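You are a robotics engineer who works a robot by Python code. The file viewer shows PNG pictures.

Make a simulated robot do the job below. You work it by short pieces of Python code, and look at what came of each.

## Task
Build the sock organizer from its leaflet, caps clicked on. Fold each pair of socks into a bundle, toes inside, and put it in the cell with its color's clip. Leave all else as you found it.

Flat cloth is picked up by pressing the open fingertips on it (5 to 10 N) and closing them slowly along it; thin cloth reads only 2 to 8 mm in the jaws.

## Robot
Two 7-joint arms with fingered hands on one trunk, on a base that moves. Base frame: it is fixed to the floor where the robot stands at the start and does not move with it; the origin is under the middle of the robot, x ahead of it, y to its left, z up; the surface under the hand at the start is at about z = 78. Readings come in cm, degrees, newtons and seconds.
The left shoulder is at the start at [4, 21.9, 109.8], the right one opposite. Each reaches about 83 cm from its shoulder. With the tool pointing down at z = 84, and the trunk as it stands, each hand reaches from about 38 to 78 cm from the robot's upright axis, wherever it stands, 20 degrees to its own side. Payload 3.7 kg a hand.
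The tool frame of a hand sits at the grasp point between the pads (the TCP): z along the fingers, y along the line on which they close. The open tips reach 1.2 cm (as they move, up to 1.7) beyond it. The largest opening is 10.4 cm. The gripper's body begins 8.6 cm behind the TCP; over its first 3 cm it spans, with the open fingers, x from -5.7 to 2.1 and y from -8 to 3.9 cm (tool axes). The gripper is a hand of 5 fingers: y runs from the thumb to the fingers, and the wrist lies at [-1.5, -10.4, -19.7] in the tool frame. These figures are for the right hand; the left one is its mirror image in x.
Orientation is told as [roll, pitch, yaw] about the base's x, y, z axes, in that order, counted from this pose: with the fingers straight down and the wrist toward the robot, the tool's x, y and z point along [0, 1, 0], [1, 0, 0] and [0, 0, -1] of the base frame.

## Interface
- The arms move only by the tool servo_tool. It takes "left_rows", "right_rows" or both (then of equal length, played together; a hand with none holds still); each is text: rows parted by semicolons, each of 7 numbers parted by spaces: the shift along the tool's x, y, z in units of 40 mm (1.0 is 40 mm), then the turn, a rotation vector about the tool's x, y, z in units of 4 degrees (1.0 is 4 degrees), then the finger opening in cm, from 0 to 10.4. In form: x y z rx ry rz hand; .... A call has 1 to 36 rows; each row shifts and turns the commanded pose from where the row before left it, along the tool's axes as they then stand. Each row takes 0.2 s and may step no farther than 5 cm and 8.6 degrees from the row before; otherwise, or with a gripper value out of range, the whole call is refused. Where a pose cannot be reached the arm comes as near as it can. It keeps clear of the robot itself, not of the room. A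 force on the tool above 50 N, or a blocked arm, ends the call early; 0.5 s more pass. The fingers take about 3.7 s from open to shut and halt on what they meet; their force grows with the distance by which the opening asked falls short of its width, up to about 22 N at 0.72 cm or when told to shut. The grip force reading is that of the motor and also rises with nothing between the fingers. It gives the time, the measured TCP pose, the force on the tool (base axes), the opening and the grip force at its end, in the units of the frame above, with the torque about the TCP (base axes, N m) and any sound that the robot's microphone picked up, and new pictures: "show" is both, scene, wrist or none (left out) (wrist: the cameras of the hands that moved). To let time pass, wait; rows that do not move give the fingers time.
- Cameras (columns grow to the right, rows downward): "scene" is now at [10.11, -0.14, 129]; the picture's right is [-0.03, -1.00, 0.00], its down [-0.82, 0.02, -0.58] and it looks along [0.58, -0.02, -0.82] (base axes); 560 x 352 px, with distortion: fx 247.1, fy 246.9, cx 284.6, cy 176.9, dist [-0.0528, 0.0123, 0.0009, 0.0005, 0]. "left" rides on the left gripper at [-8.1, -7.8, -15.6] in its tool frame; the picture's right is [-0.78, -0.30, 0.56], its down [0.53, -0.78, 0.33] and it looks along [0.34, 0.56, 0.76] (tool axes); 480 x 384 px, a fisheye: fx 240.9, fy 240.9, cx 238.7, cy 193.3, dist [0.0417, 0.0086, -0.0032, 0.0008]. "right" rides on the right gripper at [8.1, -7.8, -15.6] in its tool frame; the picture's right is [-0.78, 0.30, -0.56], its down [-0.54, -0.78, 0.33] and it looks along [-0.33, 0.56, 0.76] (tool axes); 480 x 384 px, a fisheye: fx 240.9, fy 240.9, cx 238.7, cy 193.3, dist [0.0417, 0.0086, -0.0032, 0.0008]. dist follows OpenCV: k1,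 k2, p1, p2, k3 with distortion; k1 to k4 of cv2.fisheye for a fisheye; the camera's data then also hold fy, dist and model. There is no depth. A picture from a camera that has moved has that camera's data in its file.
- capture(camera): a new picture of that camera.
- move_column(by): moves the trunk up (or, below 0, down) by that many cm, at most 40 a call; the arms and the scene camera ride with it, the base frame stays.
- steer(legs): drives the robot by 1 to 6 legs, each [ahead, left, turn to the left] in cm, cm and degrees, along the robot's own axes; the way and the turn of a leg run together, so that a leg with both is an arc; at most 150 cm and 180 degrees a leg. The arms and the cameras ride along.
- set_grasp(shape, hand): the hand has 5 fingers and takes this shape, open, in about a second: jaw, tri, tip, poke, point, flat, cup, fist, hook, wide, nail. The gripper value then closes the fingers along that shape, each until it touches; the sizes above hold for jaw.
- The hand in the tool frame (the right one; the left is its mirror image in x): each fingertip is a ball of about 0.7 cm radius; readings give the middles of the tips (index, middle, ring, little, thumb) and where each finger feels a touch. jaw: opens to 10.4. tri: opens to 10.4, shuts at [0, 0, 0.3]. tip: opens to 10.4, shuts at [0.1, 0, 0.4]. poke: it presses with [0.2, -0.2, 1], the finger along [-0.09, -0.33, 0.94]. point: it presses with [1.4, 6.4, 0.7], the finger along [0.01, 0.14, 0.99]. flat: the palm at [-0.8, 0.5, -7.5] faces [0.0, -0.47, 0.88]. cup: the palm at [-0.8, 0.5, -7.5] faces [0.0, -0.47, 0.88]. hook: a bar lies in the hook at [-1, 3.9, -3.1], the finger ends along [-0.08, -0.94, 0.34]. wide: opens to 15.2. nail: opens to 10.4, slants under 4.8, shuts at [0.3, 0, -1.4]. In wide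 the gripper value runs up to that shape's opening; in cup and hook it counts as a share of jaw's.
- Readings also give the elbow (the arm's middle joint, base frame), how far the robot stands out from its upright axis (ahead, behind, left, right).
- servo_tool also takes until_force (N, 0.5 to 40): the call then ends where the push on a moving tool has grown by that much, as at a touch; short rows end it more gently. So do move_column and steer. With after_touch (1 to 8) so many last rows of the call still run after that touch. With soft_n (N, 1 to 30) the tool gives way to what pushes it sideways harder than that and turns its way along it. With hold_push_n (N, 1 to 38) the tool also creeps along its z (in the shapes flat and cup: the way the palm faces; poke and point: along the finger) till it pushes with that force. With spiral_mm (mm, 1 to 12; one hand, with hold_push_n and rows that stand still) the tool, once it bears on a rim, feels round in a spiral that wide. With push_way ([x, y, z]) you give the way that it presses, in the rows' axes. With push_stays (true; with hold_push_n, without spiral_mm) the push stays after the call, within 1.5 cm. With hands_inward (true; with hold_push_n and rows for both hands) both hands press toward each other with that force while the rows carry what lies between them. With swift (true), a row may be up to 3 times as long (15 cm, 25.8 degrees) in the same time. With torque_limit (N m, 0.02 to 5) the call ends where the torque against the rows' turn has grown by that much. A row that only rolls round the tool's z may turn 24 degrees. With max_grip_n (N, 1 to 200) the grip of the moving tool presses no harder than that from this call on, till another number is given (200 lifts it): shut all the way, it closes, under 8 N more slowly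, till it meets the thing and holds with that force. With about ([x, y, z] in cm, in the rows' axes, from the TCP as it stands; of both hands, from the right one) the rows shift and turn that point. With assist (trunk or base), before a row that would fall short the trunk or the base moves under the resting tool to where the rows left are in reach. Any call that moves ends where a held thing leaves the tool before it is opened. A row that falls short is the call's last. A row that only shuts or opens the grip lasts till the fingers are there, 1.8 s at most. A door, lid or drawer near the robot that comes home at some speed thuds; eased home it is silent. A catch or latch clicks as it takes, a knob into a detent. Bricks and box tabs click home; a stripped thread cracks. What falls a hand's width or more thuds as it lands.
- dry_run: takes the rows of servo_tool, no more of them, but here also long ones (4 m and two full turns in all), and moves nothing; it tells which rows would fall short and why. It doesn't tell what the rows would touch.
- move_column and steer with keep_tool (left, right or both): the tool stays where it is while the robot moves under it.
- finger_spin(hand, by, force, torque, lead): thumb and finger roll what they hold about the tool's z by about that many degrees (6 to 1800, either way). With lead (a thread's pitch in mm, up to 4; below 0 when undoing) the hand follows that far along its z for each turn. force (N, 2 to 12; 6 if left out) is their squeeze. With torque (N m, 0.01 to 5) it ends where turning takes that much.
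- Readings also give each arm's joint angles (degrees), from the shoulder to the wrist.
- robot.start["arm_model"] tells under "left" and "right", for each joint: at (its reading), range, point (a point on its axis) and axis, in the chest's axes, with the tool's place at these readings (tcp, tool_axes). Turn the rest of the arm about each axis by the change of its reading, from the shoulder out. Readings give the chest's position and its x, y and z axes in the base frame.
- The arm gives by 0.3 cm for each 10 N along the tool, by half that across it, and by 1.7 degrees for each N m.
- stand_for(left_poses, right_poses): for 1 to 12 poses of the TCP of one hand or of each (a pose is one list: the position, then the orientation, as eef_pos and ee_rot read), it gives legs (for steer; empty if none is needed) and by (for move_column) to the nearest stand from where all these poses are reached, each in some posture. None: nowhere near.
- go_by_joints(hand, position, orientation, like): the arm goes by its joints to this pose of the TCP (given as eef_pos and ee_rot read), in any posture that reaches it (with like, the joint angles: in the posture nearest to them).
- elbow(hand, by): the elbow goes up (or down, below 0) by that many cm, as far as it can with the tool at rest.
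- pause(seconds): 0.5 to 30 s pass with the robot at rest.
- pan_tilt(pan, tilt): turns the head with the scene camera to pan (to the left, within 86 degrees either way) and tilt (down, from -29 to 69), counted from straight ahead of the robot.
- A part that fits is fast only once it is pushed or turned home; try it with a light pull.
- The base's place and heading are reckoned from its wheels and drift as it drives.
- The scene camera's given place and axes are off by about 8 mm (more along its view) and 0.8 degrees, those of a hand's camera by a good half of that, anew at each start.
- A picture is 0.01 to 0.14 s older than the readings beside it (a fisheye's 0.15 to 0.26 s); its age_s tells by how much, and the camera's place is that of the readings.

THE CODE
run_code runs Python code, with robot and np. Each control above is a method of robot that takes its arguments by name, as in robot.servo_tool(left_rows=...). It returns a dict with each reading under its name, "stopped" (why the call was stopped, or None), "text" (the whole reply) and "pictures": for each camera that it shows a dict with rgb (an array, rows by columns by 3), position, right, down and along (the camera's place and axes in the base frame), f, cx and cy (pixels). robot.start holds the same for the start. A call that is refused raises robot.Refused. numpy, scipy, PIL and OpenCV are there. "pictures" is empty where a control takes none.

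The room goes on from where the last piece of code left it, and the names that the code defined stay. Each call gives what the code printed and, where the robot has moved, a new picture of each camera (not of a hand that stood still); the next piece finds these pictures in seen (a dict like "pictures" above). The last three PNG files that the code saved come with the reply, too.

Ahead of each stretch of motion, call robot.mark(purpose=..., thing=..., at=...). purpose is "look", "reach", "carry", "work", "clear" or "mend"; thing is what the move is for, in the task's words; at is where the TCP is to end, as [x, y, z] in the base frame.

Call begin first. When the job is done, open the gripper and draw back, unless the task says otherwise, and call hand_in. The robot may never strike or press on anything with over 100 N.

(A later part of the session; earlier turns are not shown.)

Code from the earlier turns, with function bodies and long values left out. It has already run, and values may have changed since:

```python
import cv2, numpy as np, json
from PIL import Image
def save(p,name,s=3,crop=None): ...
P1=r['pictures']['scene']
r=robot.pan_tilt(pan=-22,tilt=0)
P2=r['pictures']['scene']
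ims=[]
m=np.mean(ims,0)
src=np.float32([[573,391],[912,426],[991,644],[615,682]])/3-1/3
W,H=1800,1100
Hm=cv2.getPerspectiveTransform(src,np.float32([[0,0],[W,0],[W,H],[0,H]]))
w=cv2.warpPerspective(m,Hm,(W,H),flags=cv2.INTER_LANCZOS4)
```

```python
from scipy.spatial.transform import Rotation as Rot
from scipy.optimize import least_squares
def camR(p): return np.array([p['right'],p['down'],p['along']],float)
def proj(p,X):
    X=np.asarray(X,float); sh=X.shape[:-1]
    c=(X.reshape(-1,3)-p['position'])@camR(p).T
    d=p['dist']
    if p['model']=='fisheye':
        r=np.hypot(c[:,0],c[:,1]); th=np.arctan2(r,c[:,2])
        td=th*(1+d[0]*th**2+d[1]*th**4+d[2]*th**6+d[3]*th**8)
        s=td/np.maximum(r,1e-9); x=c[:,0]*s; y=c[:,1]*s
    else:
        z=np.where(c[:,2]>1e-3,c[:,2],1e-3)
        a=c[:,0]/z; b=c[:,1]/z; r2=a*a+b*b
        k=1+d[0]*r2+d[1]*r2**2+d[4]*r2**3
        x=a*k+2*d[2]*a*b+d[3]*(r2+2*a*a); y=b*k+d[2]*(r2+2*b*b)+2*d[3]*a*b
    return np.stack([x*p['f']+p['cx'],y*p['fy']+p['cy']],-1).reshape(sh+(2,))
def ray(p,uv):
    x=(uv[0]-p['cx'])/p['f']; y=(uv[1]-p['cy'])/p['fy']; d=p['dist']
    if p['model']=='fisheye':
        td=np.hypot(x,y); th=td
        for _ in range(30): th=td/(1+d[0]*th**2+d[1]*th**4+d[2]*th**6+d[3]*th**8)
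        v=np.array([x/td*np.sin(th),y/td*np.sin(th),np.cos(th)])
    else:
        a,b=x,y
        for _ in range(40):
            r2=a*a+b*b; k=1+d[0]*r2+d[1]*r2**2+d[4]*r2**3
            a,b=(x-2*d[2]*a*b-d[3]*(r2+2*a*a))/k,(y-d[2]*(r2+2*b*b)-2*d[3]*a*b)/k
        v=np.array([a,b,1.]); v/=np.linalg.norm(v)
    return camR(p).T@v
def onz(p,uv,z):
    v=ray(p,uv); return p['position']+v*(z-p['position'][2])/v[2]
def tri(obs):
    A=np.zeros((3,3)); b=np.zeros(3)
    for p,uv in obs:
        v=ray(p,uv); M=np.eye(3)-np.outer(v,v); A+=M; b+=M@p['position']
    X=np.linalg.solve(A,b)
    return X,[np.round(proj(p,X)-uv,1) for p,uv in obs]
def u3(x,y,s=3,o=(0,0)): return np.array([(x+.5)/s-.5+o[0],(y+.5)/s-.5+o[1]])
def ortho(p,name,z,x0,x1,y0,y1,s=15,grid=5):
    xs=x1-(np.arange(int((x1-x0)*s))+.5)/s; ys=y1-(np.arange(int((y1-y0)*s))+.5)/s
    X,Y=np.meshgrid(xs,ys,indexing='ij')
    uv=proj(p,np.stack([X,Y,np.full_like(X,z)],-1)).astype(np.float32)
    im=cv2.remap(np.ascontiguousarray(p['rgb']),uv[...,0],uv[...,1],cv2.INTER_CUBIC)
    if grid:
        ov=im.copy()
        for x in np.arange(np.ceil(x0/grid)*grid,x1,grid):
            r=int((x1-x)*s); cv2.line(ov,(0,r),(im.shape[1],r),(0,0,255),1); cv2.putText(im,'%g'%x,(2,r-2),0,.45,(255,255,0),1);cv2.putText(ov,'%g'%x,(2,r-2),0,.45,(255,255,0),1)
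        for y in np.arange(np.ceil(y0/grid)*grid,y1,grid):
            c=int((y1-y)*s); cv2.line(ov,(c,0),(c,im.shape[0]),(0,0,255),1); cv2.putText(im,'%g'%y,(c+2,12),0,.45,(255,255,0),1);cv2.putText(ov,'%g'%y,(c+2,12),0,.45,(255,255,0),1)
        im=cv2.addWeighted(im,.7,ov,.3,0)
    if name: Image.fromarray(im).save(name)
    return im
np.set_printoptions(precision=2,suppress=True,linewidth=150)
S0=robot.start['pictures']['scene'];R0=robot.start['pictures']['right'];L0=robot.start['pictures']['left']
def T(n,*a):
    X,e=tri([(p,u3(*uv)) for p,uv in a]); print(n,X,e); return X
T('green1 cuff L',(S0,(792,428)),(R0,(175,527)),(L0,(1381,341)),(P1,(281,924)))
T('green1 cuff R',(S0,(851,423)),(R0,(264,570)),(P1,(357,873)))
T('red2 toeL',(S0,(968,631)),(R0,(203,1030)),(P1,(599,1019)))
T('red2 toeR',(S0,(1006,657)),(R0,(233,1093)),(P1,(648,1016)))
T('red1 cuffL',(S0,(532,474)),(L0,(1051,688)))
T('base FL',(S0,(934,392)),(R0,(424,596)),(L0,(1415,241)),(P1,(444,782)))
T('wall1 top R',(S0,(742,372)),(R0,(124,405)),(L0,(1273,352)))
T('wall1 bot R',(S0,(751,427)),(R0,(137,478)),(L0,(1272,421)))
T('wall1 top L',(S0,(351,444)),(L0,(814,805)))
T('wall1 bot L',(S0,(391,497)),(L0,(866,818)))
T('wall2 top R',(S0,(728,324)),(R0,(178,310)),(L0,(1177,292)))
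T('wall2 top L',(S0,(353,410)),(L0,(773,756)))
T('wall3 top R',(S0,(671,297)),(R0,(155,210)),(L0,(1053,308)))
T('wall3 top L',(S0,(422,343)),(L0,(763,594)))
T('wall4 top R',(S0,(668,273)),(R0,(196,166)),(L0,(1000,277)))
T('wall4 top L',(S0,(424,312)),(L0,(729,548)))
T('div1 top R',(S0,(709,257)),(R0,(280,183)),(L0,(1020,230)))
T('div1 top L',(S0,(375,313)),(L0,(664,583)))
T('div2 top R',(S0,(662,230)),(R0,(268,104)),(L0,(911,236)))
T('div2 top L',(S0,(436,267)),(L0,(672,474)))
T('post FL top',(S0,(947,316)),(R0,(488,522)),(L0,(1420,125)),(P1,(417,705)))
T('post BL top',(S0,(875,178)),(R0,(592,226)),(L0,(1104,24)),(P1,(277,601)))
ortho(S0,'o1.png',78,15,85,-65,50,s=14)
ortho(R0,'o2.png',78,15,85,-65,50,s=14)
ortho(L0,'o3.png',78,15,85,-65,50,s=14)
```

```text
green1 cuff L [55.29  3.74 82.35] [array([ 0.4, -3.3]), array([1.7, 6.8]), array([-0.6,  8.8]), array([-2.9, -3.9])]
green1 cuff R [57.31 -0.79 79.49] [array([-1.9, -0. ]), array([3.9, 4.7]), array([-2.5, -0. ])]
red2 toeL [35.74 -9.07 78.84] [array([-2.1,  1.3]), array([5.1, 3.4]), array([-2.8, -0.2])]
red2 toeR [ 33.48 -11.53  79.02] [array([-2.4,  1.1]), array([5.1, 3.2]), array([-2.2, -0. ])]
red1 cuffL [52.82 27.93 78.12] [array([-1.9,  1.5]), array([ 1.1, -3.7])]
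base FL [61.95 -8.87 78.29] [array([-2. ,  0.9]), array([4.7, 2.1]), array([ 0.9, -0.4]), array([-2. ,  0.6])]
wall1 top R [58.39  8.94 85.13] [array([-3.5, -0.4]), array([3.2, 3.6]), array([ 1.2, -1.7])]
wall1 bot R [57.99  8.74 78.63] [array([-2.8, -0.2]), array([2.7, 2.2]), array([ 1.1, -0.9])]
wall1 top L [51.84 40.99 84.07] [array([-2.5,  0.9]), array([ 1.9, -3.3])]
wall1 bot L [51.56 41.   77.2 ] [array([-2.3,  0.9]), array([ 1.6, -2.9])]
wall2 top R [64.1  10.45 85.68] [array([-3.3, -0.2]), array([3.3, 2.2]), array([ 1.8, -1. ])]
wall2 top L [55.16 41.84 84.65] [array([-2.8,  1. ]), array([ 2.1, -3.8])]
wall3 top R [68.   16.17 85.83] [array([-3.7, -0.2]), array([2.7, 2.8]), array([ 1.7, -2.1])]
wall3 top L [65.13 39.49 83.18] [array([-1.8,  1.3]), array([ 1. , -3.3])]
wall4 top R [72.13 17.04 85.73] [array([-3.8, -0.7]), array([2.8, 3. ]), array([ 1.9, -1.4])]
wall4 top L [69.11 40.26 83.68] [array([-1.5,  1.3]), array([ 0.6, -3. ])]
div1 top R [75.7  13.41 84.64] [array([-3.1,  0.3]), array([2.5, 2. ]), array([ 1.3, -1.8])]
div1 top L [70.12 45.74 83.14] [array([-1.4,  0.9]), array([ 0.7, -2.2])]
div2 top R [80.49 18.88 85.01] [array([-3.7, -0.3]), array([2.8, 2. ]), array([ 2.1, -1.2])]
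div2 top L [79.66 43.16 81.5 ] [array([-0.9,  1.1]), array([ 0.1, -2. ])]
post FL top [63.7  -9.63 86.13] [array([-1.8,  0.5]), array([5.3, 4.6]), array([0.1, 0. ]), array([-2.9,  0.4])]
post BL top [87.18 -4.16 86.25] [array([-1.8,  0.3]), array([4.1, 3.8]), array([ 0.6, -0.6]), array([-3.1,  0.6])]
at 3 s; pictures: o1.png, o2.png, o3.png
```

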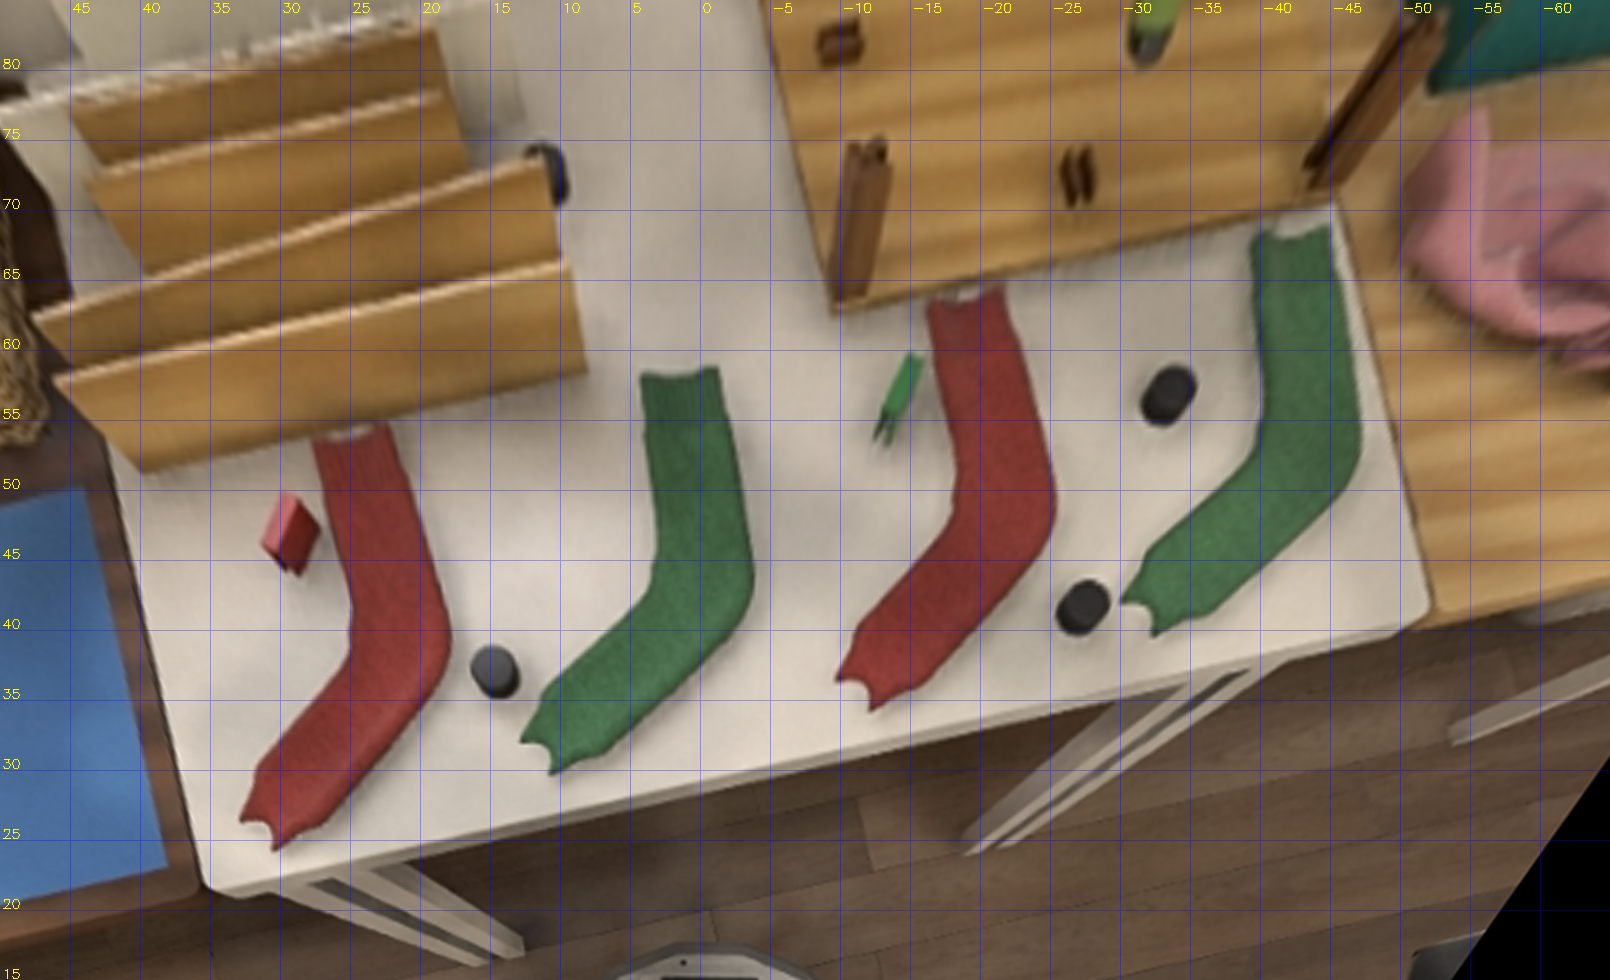

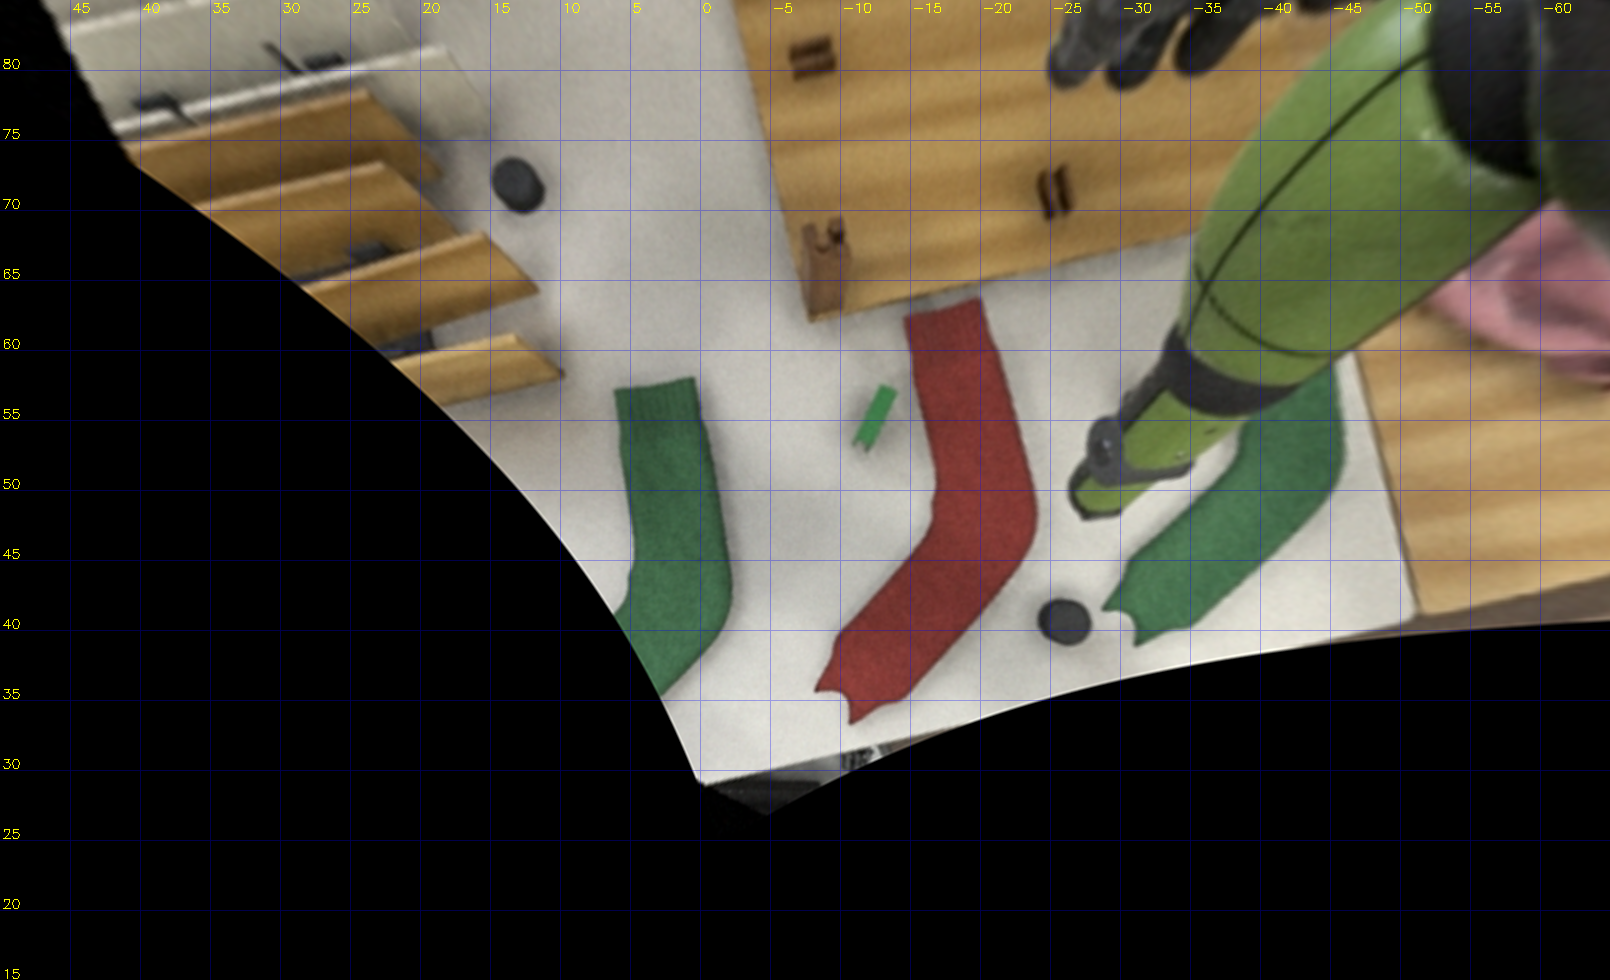

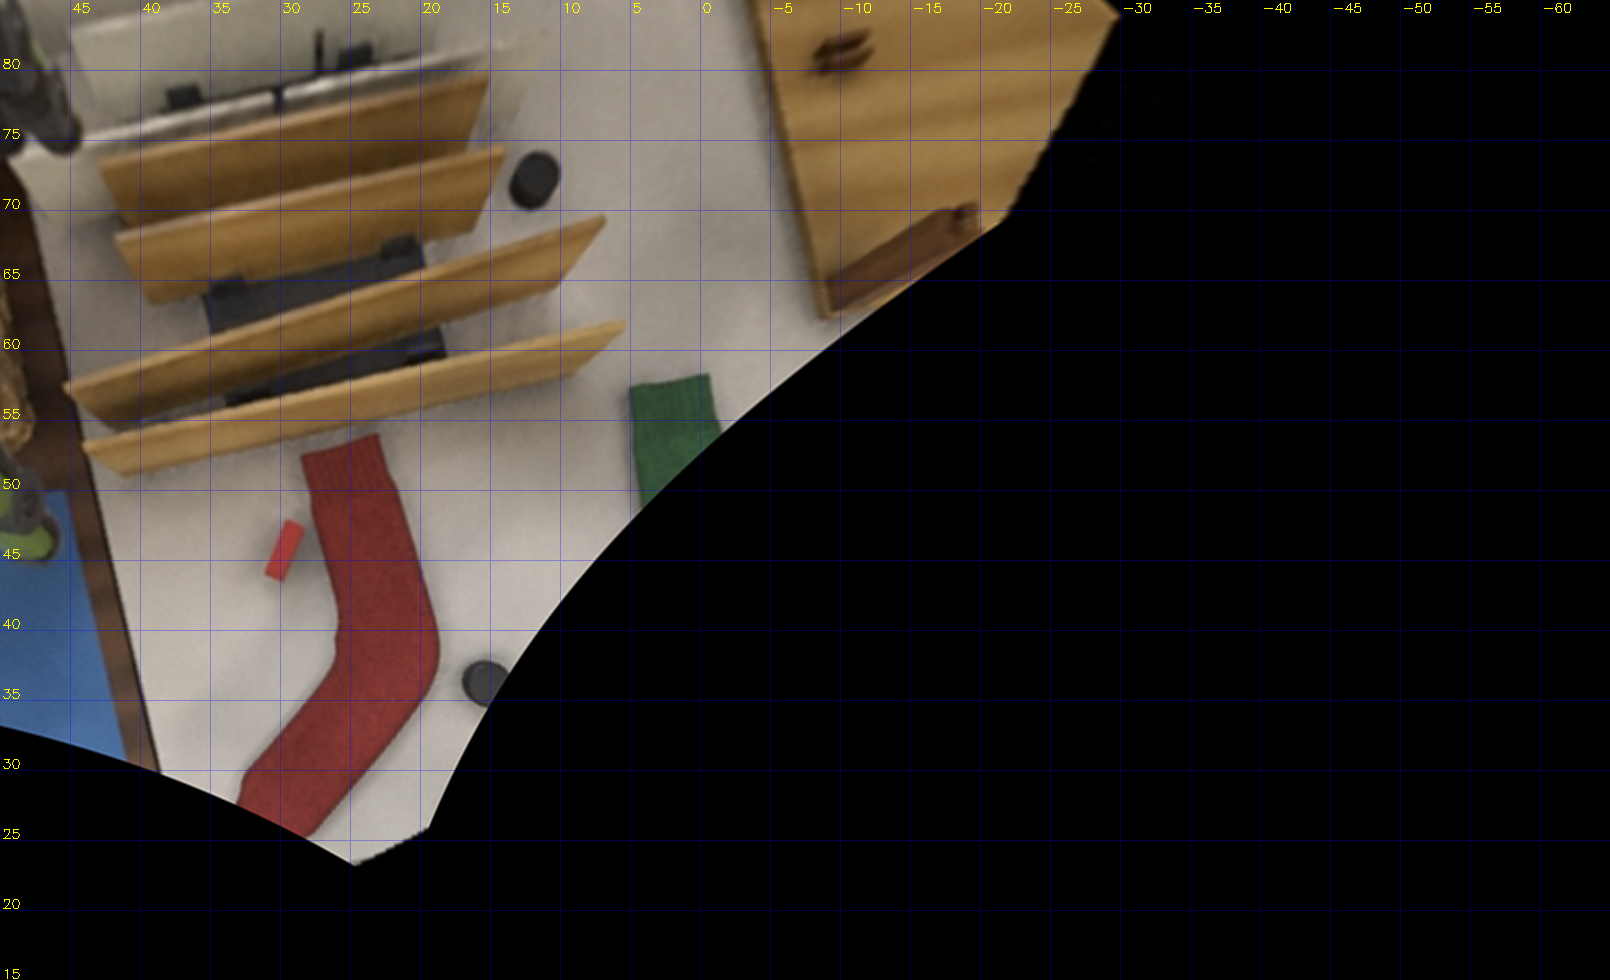

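```python
th=np.radians(12.3); nn=np.array([np.cos(th),np.sin(th),0]); tt=np.array([-np.sin(th),np.cos(th),0])
def nt(X): X=np.asarray(X,float); return np.array([X@nn,X@tt,X[2]])
def onn(p,uv,n):
    v=ray(p,uv); return p['position']+v*(n-p['position']@nn)/(v@nn)
for name,p,uv,z in [('legL1',S0,(590,938),0),('legL2',S0,(640,926),0),('legR1',S0,(1125,791),0),('legR2',S0,(1168,782),0),('legR P1',P1,(870,1005),0),('legR2 P1',P1,(897,970),0),
   ('corner FL',S0,(318,843),78),('corner FR',S0,(1458,562),78),('back edge',S0,(800,232),78),('back edge',S0,(1000,197),78),('back edge',R0,(400,185),78),('back edge',L0,(1000,160),78),
   ('base front z20',S0,(862,902),20),('base front z30',S0,(862,902),30),('base L',S0,(697,998),25),('base R',S0,(1030,990),25),('skirting',P1,(1150,452),0),('chest',S0,(840,998),78),('chest',S0,(200,1005),78),('chest',S0,(1500,975),78)]:
    X=onz(p,u3(*uv),z); print(name,X,nt(X))
for name,obs in [('shelf FL',[(P1,(135,213)),(P2,(620,712))]),('shelf BL',[(P1,(18,170)),(P2,(560,662))]),('sill FR top',[(S0,(848,64)),(P1,(197,533)),(P2,(541,945)),(R0,(659,40))]),('sill FR bot',[(S0,(850,92)),(P2,(541,968)),(R0,(630,102))]),('card BL',[(P1,(112,173)),(P2,(615,682))]),('shelf FR',[(P1,(875,100)),(P2,(1213,633))])]:
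    X,e=tri([(p,u3(*uv)) for p,uv in obs]); print(name,X,nt(X),e)
for n in (88,90,92):
    print(n,nt(onn(P2,u3(560,668),n)),nt(onn(P2,u3(590,745),n)))
save(R0,'a.png',8,(120,50,260,230))
save(L0,'b.png',6,(210,60,440,290))
```

```text
legL1 [25.   40.59  0.  ] [33.08 34.33  0.  ]
legL2 [26.58 32.96  0.  ] [32.99 26.54  0.  ]
legR1 [ 45.06 -47.97   0.  ] [ 33.81 -56.47   0.  ]
legR2 [ 46.28 -55.89   0.  ] [ 33.31 -64.47   0.  ]
legR P1 [ 44.85 -46.38   0.  ] [ 33.94 -54.87   0.  ]
legR2 P1 [ 45.47 -53.62   0.  ] [ 33.   -62.08   0.  ]
corner FL [21.87 35.24 78.  ] [28.88 29.77 78.  ]
corner FR [ 41.51 -52.12  78.  ] [ 29.45 -59.76  78.  ]
back edge [90.28  3.88 78.  ] [ 89.03 -15.44  78.  ]
back edge [ 97.39 -21.24  78.  ] [ 90.63 -41.5   78.  ]
back edge [88.43 11.88 78.  ] [88.93 -7.23 78.  ]
back edge [90.3   7.25 78.  ] [ 89.77 -12.15  78.  ]
base front z20 [26.23 -1.69 20.  ] [25.27 -7.24 20.  ]
base front z30 [24.75 -1.55 30.  ] [23.86 -6.79 30.  ]
base L [15.31 18.67 25.  ] [18.94 14.98 25.  ]
base R [ 14.91 -21.62  25.  ] [  9.96 -24.3   25.  ]
skirting [ 101.67 -255.09    0.  ] [  44.99 -270.89    0.  ]
chest [12.45  0.63 78.  ] [12.3  -2.04 78.  ]
chest [12.62 39.07 78.  ] [20.65 35.49 78.  ]
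chest [ 11.79 -39.69  78.  ] [  3.06 -41.29  78.  ]
shelf FL [ 77.8   -8.67 122.58] [ 74.17 -25.04 122.58] [array([0.1, 0.4]), array([ 0.1, -0.3])]
shelf BL [ 97.26  -3.8  123.92] [ 94.22 -24.43 123.92] [array([0.6, 0.3]), array([-0.2, -0.2])]
sill FR top [ 77.71  -1.99 102.37] [ 75.51 -18.5  102.37] [array([ 1.2, -2.3]), array([-9.2, -7.3]), array([-0.1,  3.8]), array([-5.2, 12.9])]
sill FR bot [83.54 -1.65 97.63] [ 81.27 -19.41  97.63] [array([-1.2, -2.4]), array([-0.7,  1.8]), array([1.8, 2.7])]
card BL [ 80.4   -8.52 124.72] [ 76.74 -25.46 124.72] [array([-0.3,  0.6]), array([ 0.4, -0.4])]
shelf FR [  98.49 -100.55  122.14] [  74.81 -119.22  122.14] [array([-0.1,  0.7]), array([ 0.1, -0.6])]
88 [ 88.   -23.12 124.32] [ 88.   -26.03 116.09]
90 [ 90.   -23.56 123.96] [ 90.   -26.54 115.51]
92 [ 92.  -24.  123.6] [ 92.   -27.06 114.94]
at 3 s; pictures: a.png, b.png
```

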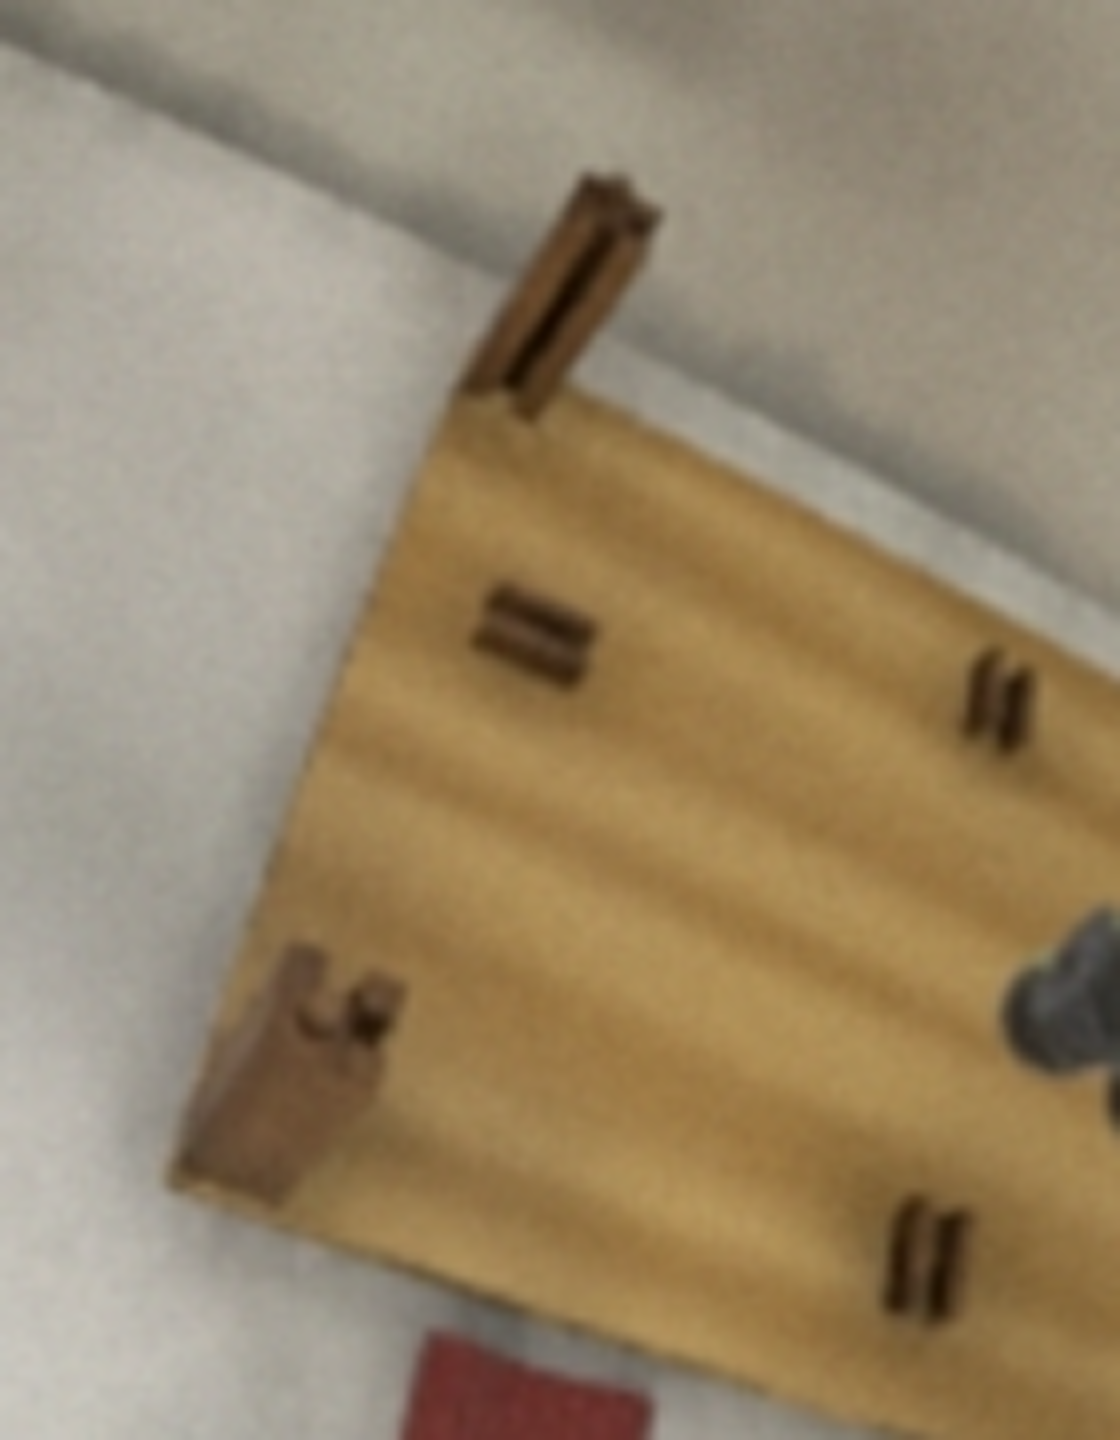

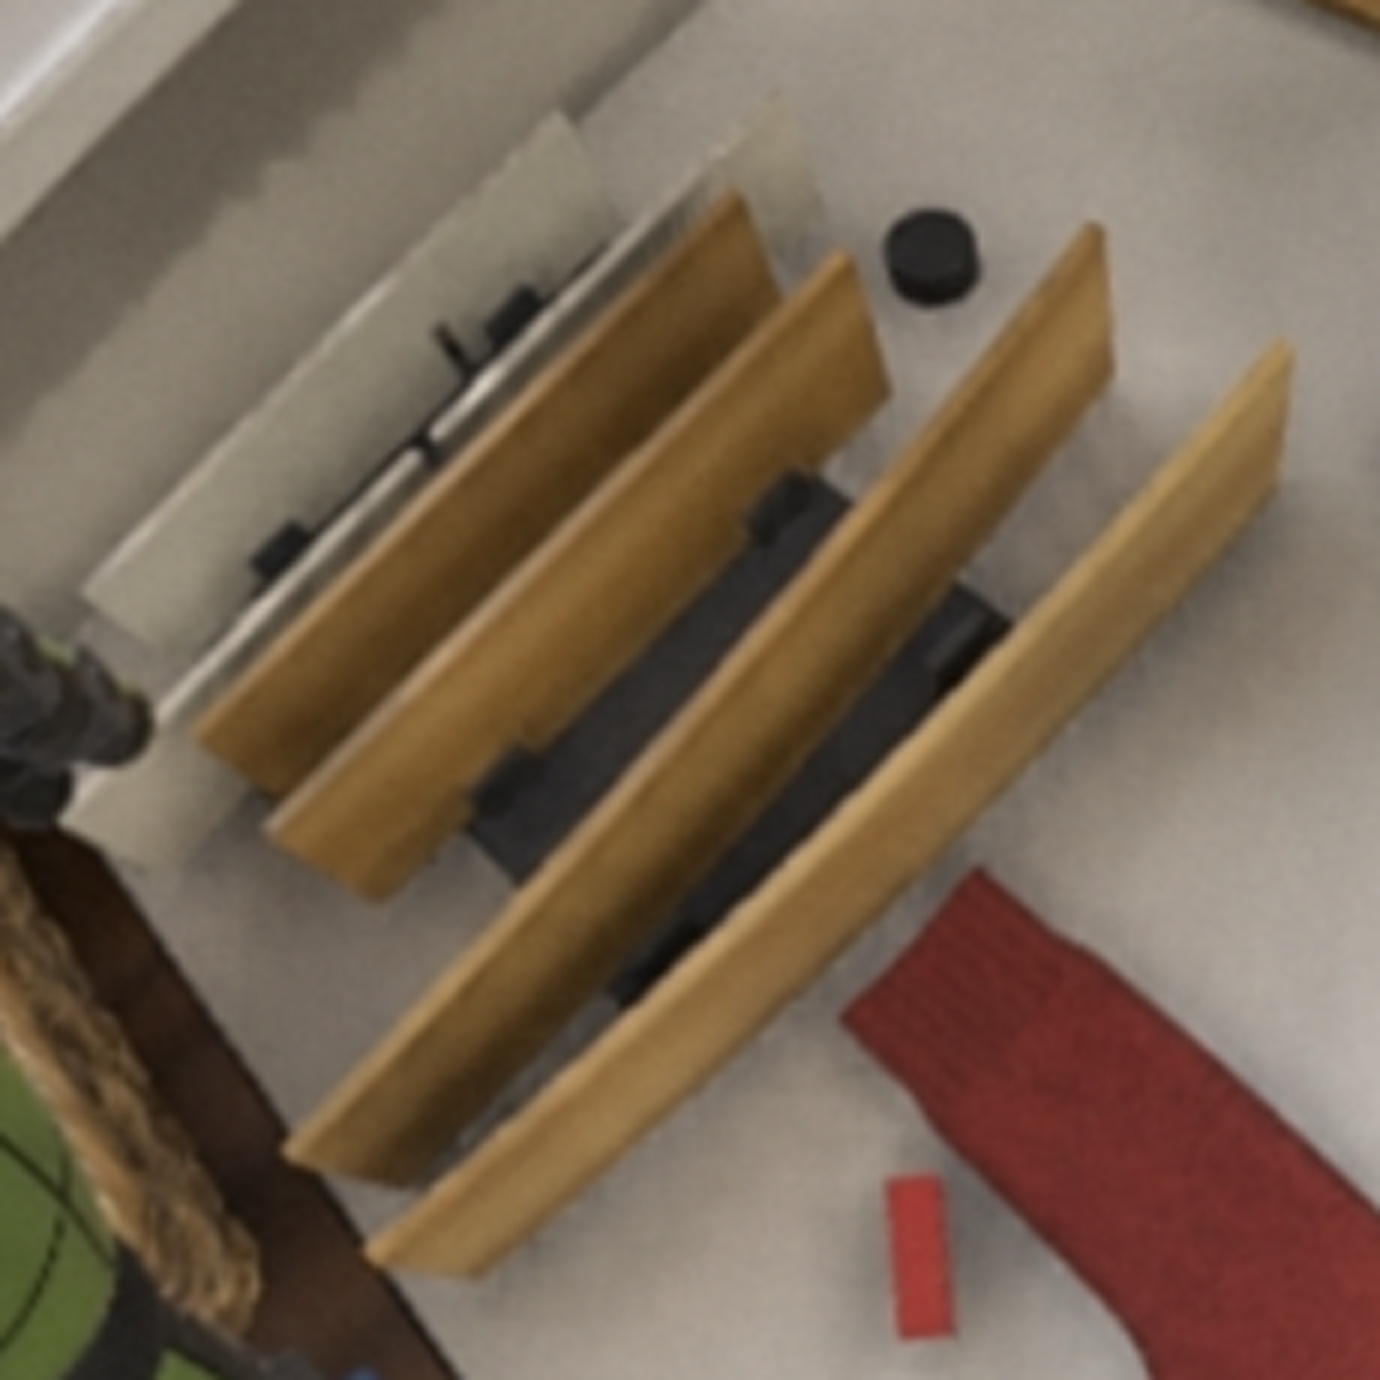

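```python
def line2(obs):
    A=[];b=[]
    for p,uv in obs:
        v=nt(ray(p,u3(*uv))); c=nt(p['position'])
        a=np.array([v[2],-v[0]]); a/=np.linalg.norm(a); A.append(a); b.append(a@c[[0,2]])
    A=np.array(A);b=np.array(b); x=np.linalg.lstsq(A,b,rcond=None)[0]; return x,A@x-b
print('sill bottom front',line2([(S0,(850,92)),(S0,(400,158)),(S0,(100,201)),(R0,(630,102)),(R0,(480,22)),(L0,(600,345)),(L0,(800,122)),(P2,(541,968)),(P2,(250,1035))]))
print('sill top front',line2([(S0,(848,64)),(S0,(400,133)),(R0,(647,75)),(L0,(760,120)),(L0,(600,300)),(P2,(541,947))]))
save(L0,'a.png',6,(130,0,330,200))
save(S0,'b.png',6,(100,0,330,130))
AM=robot.start['arm_model']
RT0=np.array([[0,1,0],[1,0,0],[0,0,-1.]]).T
def e2R(e): return Rot.from_euler('xyz',e,degrees=True).as_matrix()@RT0
def R2e(R): return Rot.from_matrix(R@RT0.T).as_euler('xyz',degrees=True)
def fk(h,q):
    m=AM[h]; R=np.eye(3); t=np.zeros(3); pts=[]
    for i in range(7):
        p=np.array(m['point'][i]); a=np.array(m['axis'][i]); pts.append(R@p+t)
        Ri=Rot.from_rotvec(a/np.linalg.norm(a)*np.radians(q[i]-m['at'][i])).as_matrix()
        t=R@(p-Ri@p)+t; R=R@Ri
    return R@np.array(m['tcp'])+t, R@np.array(m['tool_axes']).T, np.array(pts)
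def ik(h,P,R,q0=None,w=0.01):
    m=AM[h]; rg=np.array(m['range']); q0=np.array(m['at'] if q0 is None else q0,float)
    def f(q):
        p,Rr,_=fk(h,q); return np.r_[p-P,Rot.from_matrix(Rr@R.T).as_rotvec()*30,(q-q0)*w]
    s=least_squares(f,np.clip(q0,rg[:,0]+3.1,rg[:,1]-3.1),bounds=(rg[:,0]+3,rg[:,1]-3),max_nfev=60)
    return s.x,np.linalg.norm(s.fun[:6])
for h in ('left','right'):
    p,R,pts=fk(h,AM[h]['at']); print(p,pts[1],np.linalg.norm(pts[3]-pts[1]),np.linalg.norm(pts[5]-pts[3]))
    q=np.array(AM[h]['at']); 
    for e in (2,20,40,60,80,100,144):
        q[3]=e; pts=fk(h,q)[2]; print(e,round(np.linalg.norm(pts[5]-pts[1]),1),end='; ')
```

```text
sill bottom front (array([90.94, 92.46]), array([ 0.13, -0.53, -0.42,  0.21,  0.09, -1.17,  0.03,  0.11,  1.54]))
sill top front (array([85.49, 97.34]), array([ 0.34, -0.7 ,  0.41,  0.23, -0.66,  0.38]))
[49.32 35.39 -6.96] [ 3.78 21.83  0.08] 31.782866453484022 29.343527395321782
2 61.1; 20 60.8; 40 58.7; 60 54.8; 80 49.3; 100 42.3; 144 22.8; [ 53.12 -15.54  -6.99] [  3.78 -22.     0.05] 31.781914668565832 29.34940203820173
2 61.1; 20 60.8; 40 58.7; 60 54.8; 80 49.3; 100 42.3; 144 22.8;
at 3 s; pictures: a.png, b.png
```

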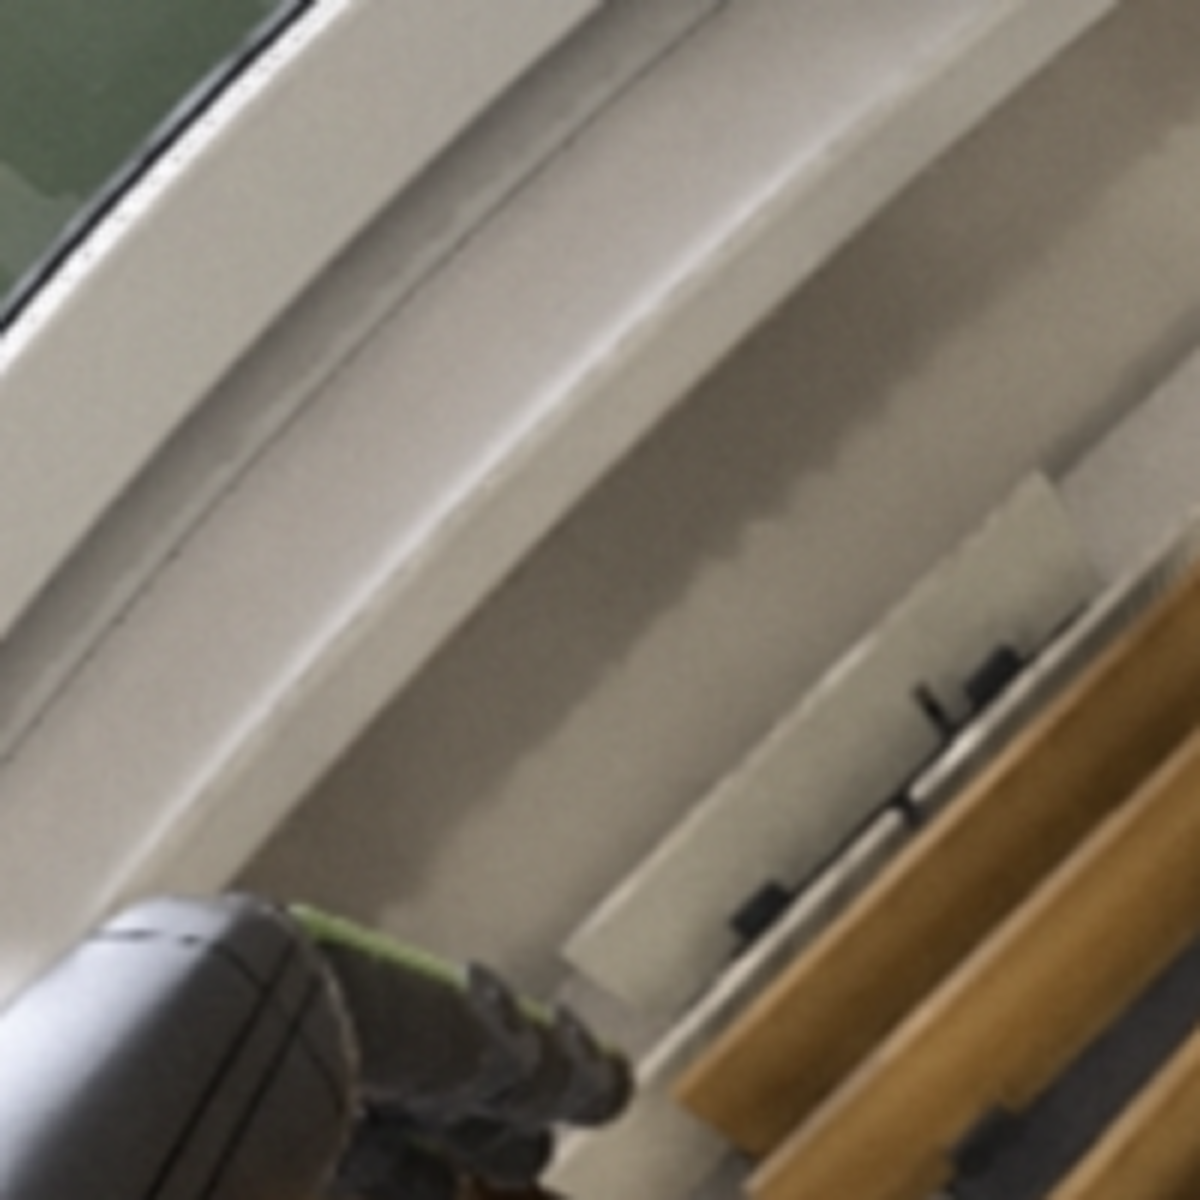

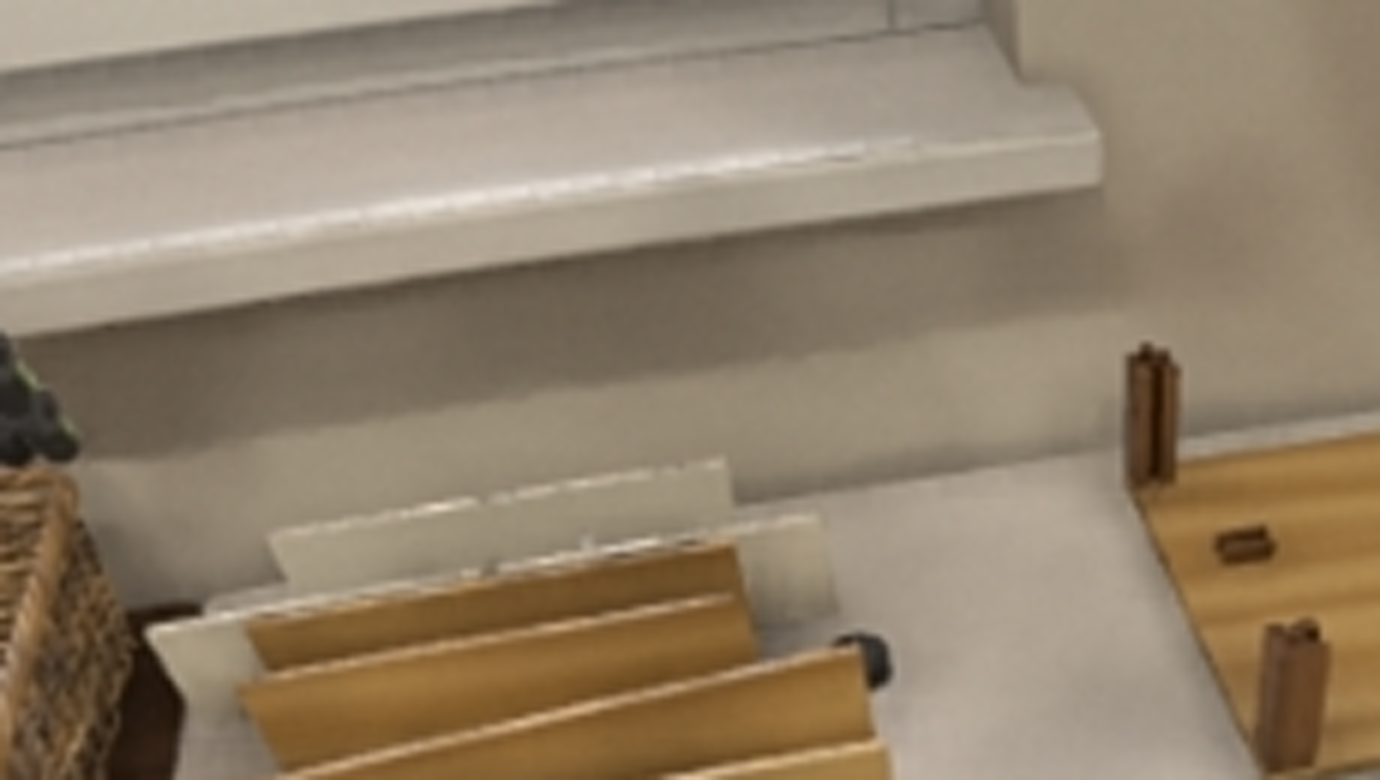

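```python
def W(n,t,z): return nn*n+tt*t+np.array([0,0,z])
TH=12.3
def chest_of(n,t,hd,z=109.77):
    Rc=Rot.from_euler('z',TH+hd,degrees=True).as_matrix(); return W(n,t,z)+Rc@np.array([.57,-.13,0]),Rc
poses={'w1':(59,12.7,83.5,0),'w1up':(59,12.7,93,0),'w3':(70,13,83.5,0),'d2':(83.5,13,83,0),'d2up':(83.5,13,88,0),'front':(60.2,-39.7,83.5,0),'frontup':(60.2,-39.7,93,0),'far':(84.3,-39.7,83.5,0),'farup':(84.3,-39.7,93,0),
 'left-':(72.2,-23,83.5,-90),'left+':(72.2,-23,83.5,90),'right-':(72.2,-56.5,83.5,-90),'right-up':(72.2,-56.5,93,-90),'d2+':(72.2,-39.7,83.5,90),'d2+up':(72.2,-39.7,91,90),'BR':(84.3,-56.3,88,-45)}
def test(h,st,poses=poses):
    c,Rc=chest_of(*st); out=[]
    for k,(n,t,z,y) in poses.items():
        P=Rc.T@(W(n,t,z)-c); R=Rc.T@e2R([0,0,TH+y]); q,e=ik(h,P,R)
        out.append('%s e%.1f %s'%(k,e,np.round(q).astype(int).tolist()))
    print(h,st); print('\n'.join(out))
test('right',(11,-2,45))
test('right',(11,-5,30))
test('left',(11,-32,-25))
cr=m[130:290,40:135]; g=cr-cv2.GaussianBlur(cr,(0,0),25); 
save(np.clip(128+g*5,0,255).astype(np.uint8),'a.png',6)
```

```text
right (11, -2, 45)
w1 e0.0 [62, 47, -72, 123, -142, 112, -73]
w1up e0.0 [90, 49, -83, 124, -121, 112, -68]
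w3 e0.0 [61, 51, -64, 105, -144, 98, -91]
d2 e0.0 [66, 47, -64, 74, -142, 80, -110]
d2up e0.0 [71, 48, -63, 76, -140, 85, -113]
front e0.2 [50, 144, -106, 120, -130, 7, -119]
frontup e2.8 [126, 144, -80, 120, -112, 97, -169]
far e0.3 [87, 109, -102, 72, -92, 40, -169]
farup e0.6 [78, 112, -80, 74, -93, 54, -169]
left- e0.0 [65, 90, -77, 102, -113, 109, -34]
left+ e0.1 [-14, 121, -53, 83, -161, -55, -127]
right- e0.0 [86, 115, -102, 71, -121, 78, -82]
right-up e0.0 [90, 117, -84, 72, -129, 94, -93]
d2+ e0.1 [-6, 108, -74, 51, -161, -81, -135]
d2+up e0.1 [-3, 116, -76, 53, -161, -87, -132]
BR e0.0 [87, 103, -95, 43, -106, 54, -142]
right (11, -5, 30)
w1 e0.0 [65, 22, -72, 104, -149, 110, -85]
w1up e0.0 [83, 23, -77, 105, -131, 112, -80]
w3 e0.0 [69, 23, -71, 84, -147, 94, -98]
d2 e0.1 [76, 14, -70, 43, -143, 71, -119]
d2up e0.0 [80, 15, -69, 45, -141, 76, -120]
front e0.0 [81, 126, -100, 126, -123, 43, -135]
frontup e0.0 [95, 128, -86, 127, -106, 67, -148]
far e0.0 [61, 85, -70, 71, -103, 45, -158]
farup e0.0 [71, 85, -63, 72, -105, 62, -162]
left- e0.0 [85, 60, -96, 89, -112, 112, -33]
left+ e17.8 [114, 78, -144, 113, -127, 23, -169]
right- e0.0 [65, 92, -80, 73, -121, 85, -74]
right-up e0.0 [75, 94, -71, 74, -127, 100, -84]
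d2+ e0.2 [-48, 120, -24, 56, -161, -74, -128]
d2+up e0.1 [-36, 125, -33, 58, -161, -80, -125]
BR e0.0 [66, 82, -64, 48, -121, 63, -133]
left (11, -32, -25)
w1 e0.0 [-9, 32, 68, 111, 43, -100, -18]
w1up e0.0 [-6, 45, 71, 112, 49, -112, -10]
w3 e0.0 [0, 46, 50, 90, 42, -87, -12]
d2 e0.0 [35, 67, -11, 49, 65, -60, -10]
d2up e0.0 [41, 70, -12, 51, 64, -66, -8]
front e0.0 [49, 29, -54, 116, 21, -112, 78]
frontup e0.1 [77, 35, -70, 117, 48, -112, 92]
far e0.0 [64, 19, -46, 57, 22, -77, 48]
farup e0.0 [74, 20, -45, 58, 26, -87, 45]
left- e0.0 [41, 46, -17, 78, 81, -91, -56]
left+ e0.1 [88, 38, -99, 75, 73, -112, 150]
right- e0.1 [69, 3, -36, 37, 62, -74, -48]
right-up e0.1 [78, 3, -35, 39, 63, -82, -43]
d2+ e0.1 [86, 5, -99, 36, 74, -112, 144]
d2+up e0.1 [99, 4, -116, 39, 95, -112, 143]
BR e2.0 [84, -4, -39, 9, 45, -53, -12]
at 3 s; pictures: a.png
```

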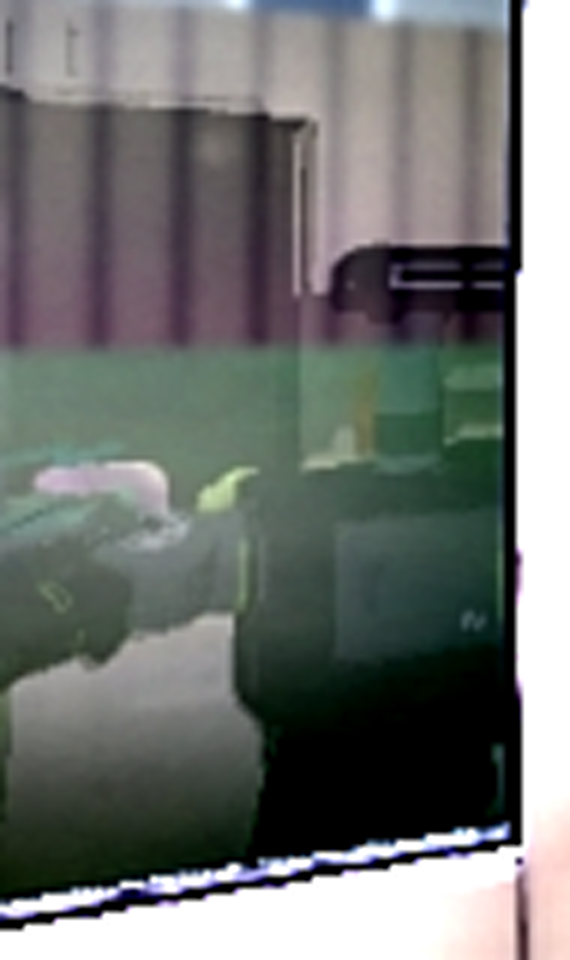

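```python
res=[]
for hd in range(-40,1,5):
    a=np.radians(-hd); nmax=28.9-2.5-(12.0*np.cos(a)+13*np.sin(a))
    for t in range(-42,-24,2):
        n=nmax
        while np.hypot(32-n,-53-t)<28.5: n-=.5
        c,Rc=chest_of(n,t,hd); sh=c+Rc@np.array([3.78,21.83,0])
        ds=[]
        for k in ['d2','far','right-','d2+']:
            pn,pt,pz,y=poses[k]; w=W(pn,pt,pz)+e2R([0,0,TH+y])@np.array([1.5,-10.4,-19.7]); ds.append(np.linalg.norm(w-sh))
        res.append((round(max(ds),1),round(n,1),t,hd,np.round(ds,1)))
for r_ in sorted(res,key=lambda x:x[0])[:14]: print(r_)
for hd in (-10,-15,-20,-25): print(sorted([x for x in res if x[3]==hd],key=lambda x:x[0])[0])
```

```text
(np.float64(56.6), np.float64(8.9), -30, -40, array([56.5, 53. , 56.6, 56.4]))
(np.float64(57.6), np.float64(8.9), -32, -40, array([57.6, 52.2, 55.5, 55.2]))
(np.float64(57.7), np.float64(8.9), -28, -40, array([55.5, 53.9, 57.7, 57.6]))
(np.float64(57.7), np.float64(9.1), -32, -35, array([57.7, 53.7, 57.1, 56.9]))
(np.float64(58.2), np.float64(9.1), -30, -35, array([56.6, 54.5, 58.2, 58.1]))
(np.float64(58.7), np.float64(9.5), -32, -30, array([57.8, 55.1, 58.7, 58.5]))
(np.float64(58.8), np.float64(8.9), -34, -40, array([58.8, 51.5, 54.6, 54.1]))
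(np.float64(58.8), np.float64(9.1), -34, -35, array([58.8, 52.9, 56.1, 55.7]))
(np.float64(58.9), np.float64(8.9), -26, -40, array([54.5, 54.8, 58.8, 58.9]))
(np.float64(58.9), np.float64(9.5), -34, -30, array([58.9, 54.4, 57.7, 57.3]))
(np.float64(59.1), np.float64(10.0), -34, -25, array([59. , 55.7, 59.1, 58.8]))
(np.float64(59.3), np.float64(9.1), -28, -35, array([55.6, 55.4, 59.3, 59.3]))
(np.float64(59.8), np.float64(9.5), -30, -30, array([56.8, 56. , 59.8, 59.7]))
(np.float64(59.9), np.float64(9.1), -36, -35, array([59.9, 52.2, 55.2, 54.6]))
(np.float64(64.0), np.float64(12.3), -32, -10, array([59.2, 60.2, 64. , 63.8]))
(np.float64(62.6), np.float64(10.4), -34, -15, array([60.5, 59.1, 62.6, 62.3]))
(np.float64(60.5), np.float64(10.7), -34, -20, array([59.3, 57. , 60.5, 60.2]))
(np.float64(59.1), np.float64(10.0), -34, -25, array([59. , 55.7, 59.1, 58.8]))
at 3 s; pictures: none, as the robot has not moved
```

```python
ST={'r':robot.start}
def upd(r):
    ST['r']=r; return r
def leg_to(xy,hd):
    x,y,h=ST['r']['robot x, y, heading']; d=np.array(xy[:2])-[x,y]; a=np.radians(hd-h)
    ang=np.radians(h)+a/2; c,s=np.cos(ang),np.sin(ang); k=1 if abs(a)<1e-6 else (a/2)/np.sin(a/2)
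    return [float((c*d[0]+s*d[1])*k),float((-s*d[0]+c*d[1])*k),float(hd-h)]
def brief(r,hs=('left',)):
    print('t',r['t'],'stopped',r['stopped'],'base',r['robot x, y, heading'],'chest z',r['chest position'][2])
    for h in hs:
        print(h,'pos',r[h+'_eef_pos'],'nt',nt(r[h+'_eef_pos']),'rot',r[h+'_ee_rot'],'F',r[h+'_wrist_force'],'M',r[h+'_moment'],'w',r[h+'_grip_width'],'gf',r[h+'_grasp_force'],'q',r[h+'_joint angles'],'elb',r[h+'_elbow'])
    std=('t:','left_eef','left_ee_','left_wrist','left_moment','left_grip_w','left_grasp','left_shape','left_fingertips','left_joint','left_elbow','trunk travel','robot x','stands out','chest ','head pan')
    std=std+tuple(s.replace('left','right') for s in std if s.startswith('left'))
    for l in r['text'].split('\n'):
        if l.strip() and not l.startswith(std): print('  |',l)
robot.mark(purpose="look", thing="leaflet", at=[49.7,35.6,102.5])
upd(robot.pan_tilt(pan=20,tilt=8))
robot.mark(purpose="reach", thing="sock organizer parts", at=[75,-11,102.5])
lg=leg_to(W(9.7,-32.5,0),TH-30); print(lg)
r=upd(robot.steer(legs=[lg])); brief(r,('left','right')); print(nt(list(r['robot x, y, heading'][:2])+[0]))
P3=r['pictures']['scene']; save(P3,'a.png',6,(170,60,400,230))
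```

```text
[21.236976080825134, -27.081997620199033, -17.7]
t 7.1 stopped None base [16.23, -29.76, -17.6] chest z 109.79
left pos [74.67, -11.11, 102.49] nt [ 70.59 -26.76 102.49] rot [-0.6, 0.0, -17.8] F [0.0, -0.6, -0.3] M [0.08, -0.01, 0.03] w 10.37 gf 0.0 q [59.3, 55.9, -21.2, 105.2, 61.1, -101.8, 25.2] elb [50.69, 9.4, 102.11]
right pos [63.02, -60.84, 102.49] nt [ 48.61 -72.87 102.49] rot [-0.2, 0.7, -17.6] F [0.1, 0.0, 0.3] M [-0.01, 0.04, 0.0] w 10.37 gf 0.0 q [84.0, 36.1, -57.6, 102.4, -122.0, 100.2, -126.4] elb [33.9, -76.59, 108.1]
[  9.52 -32.53   0.  ]
at 7 s; pictures: scene, right, left, a.png
```

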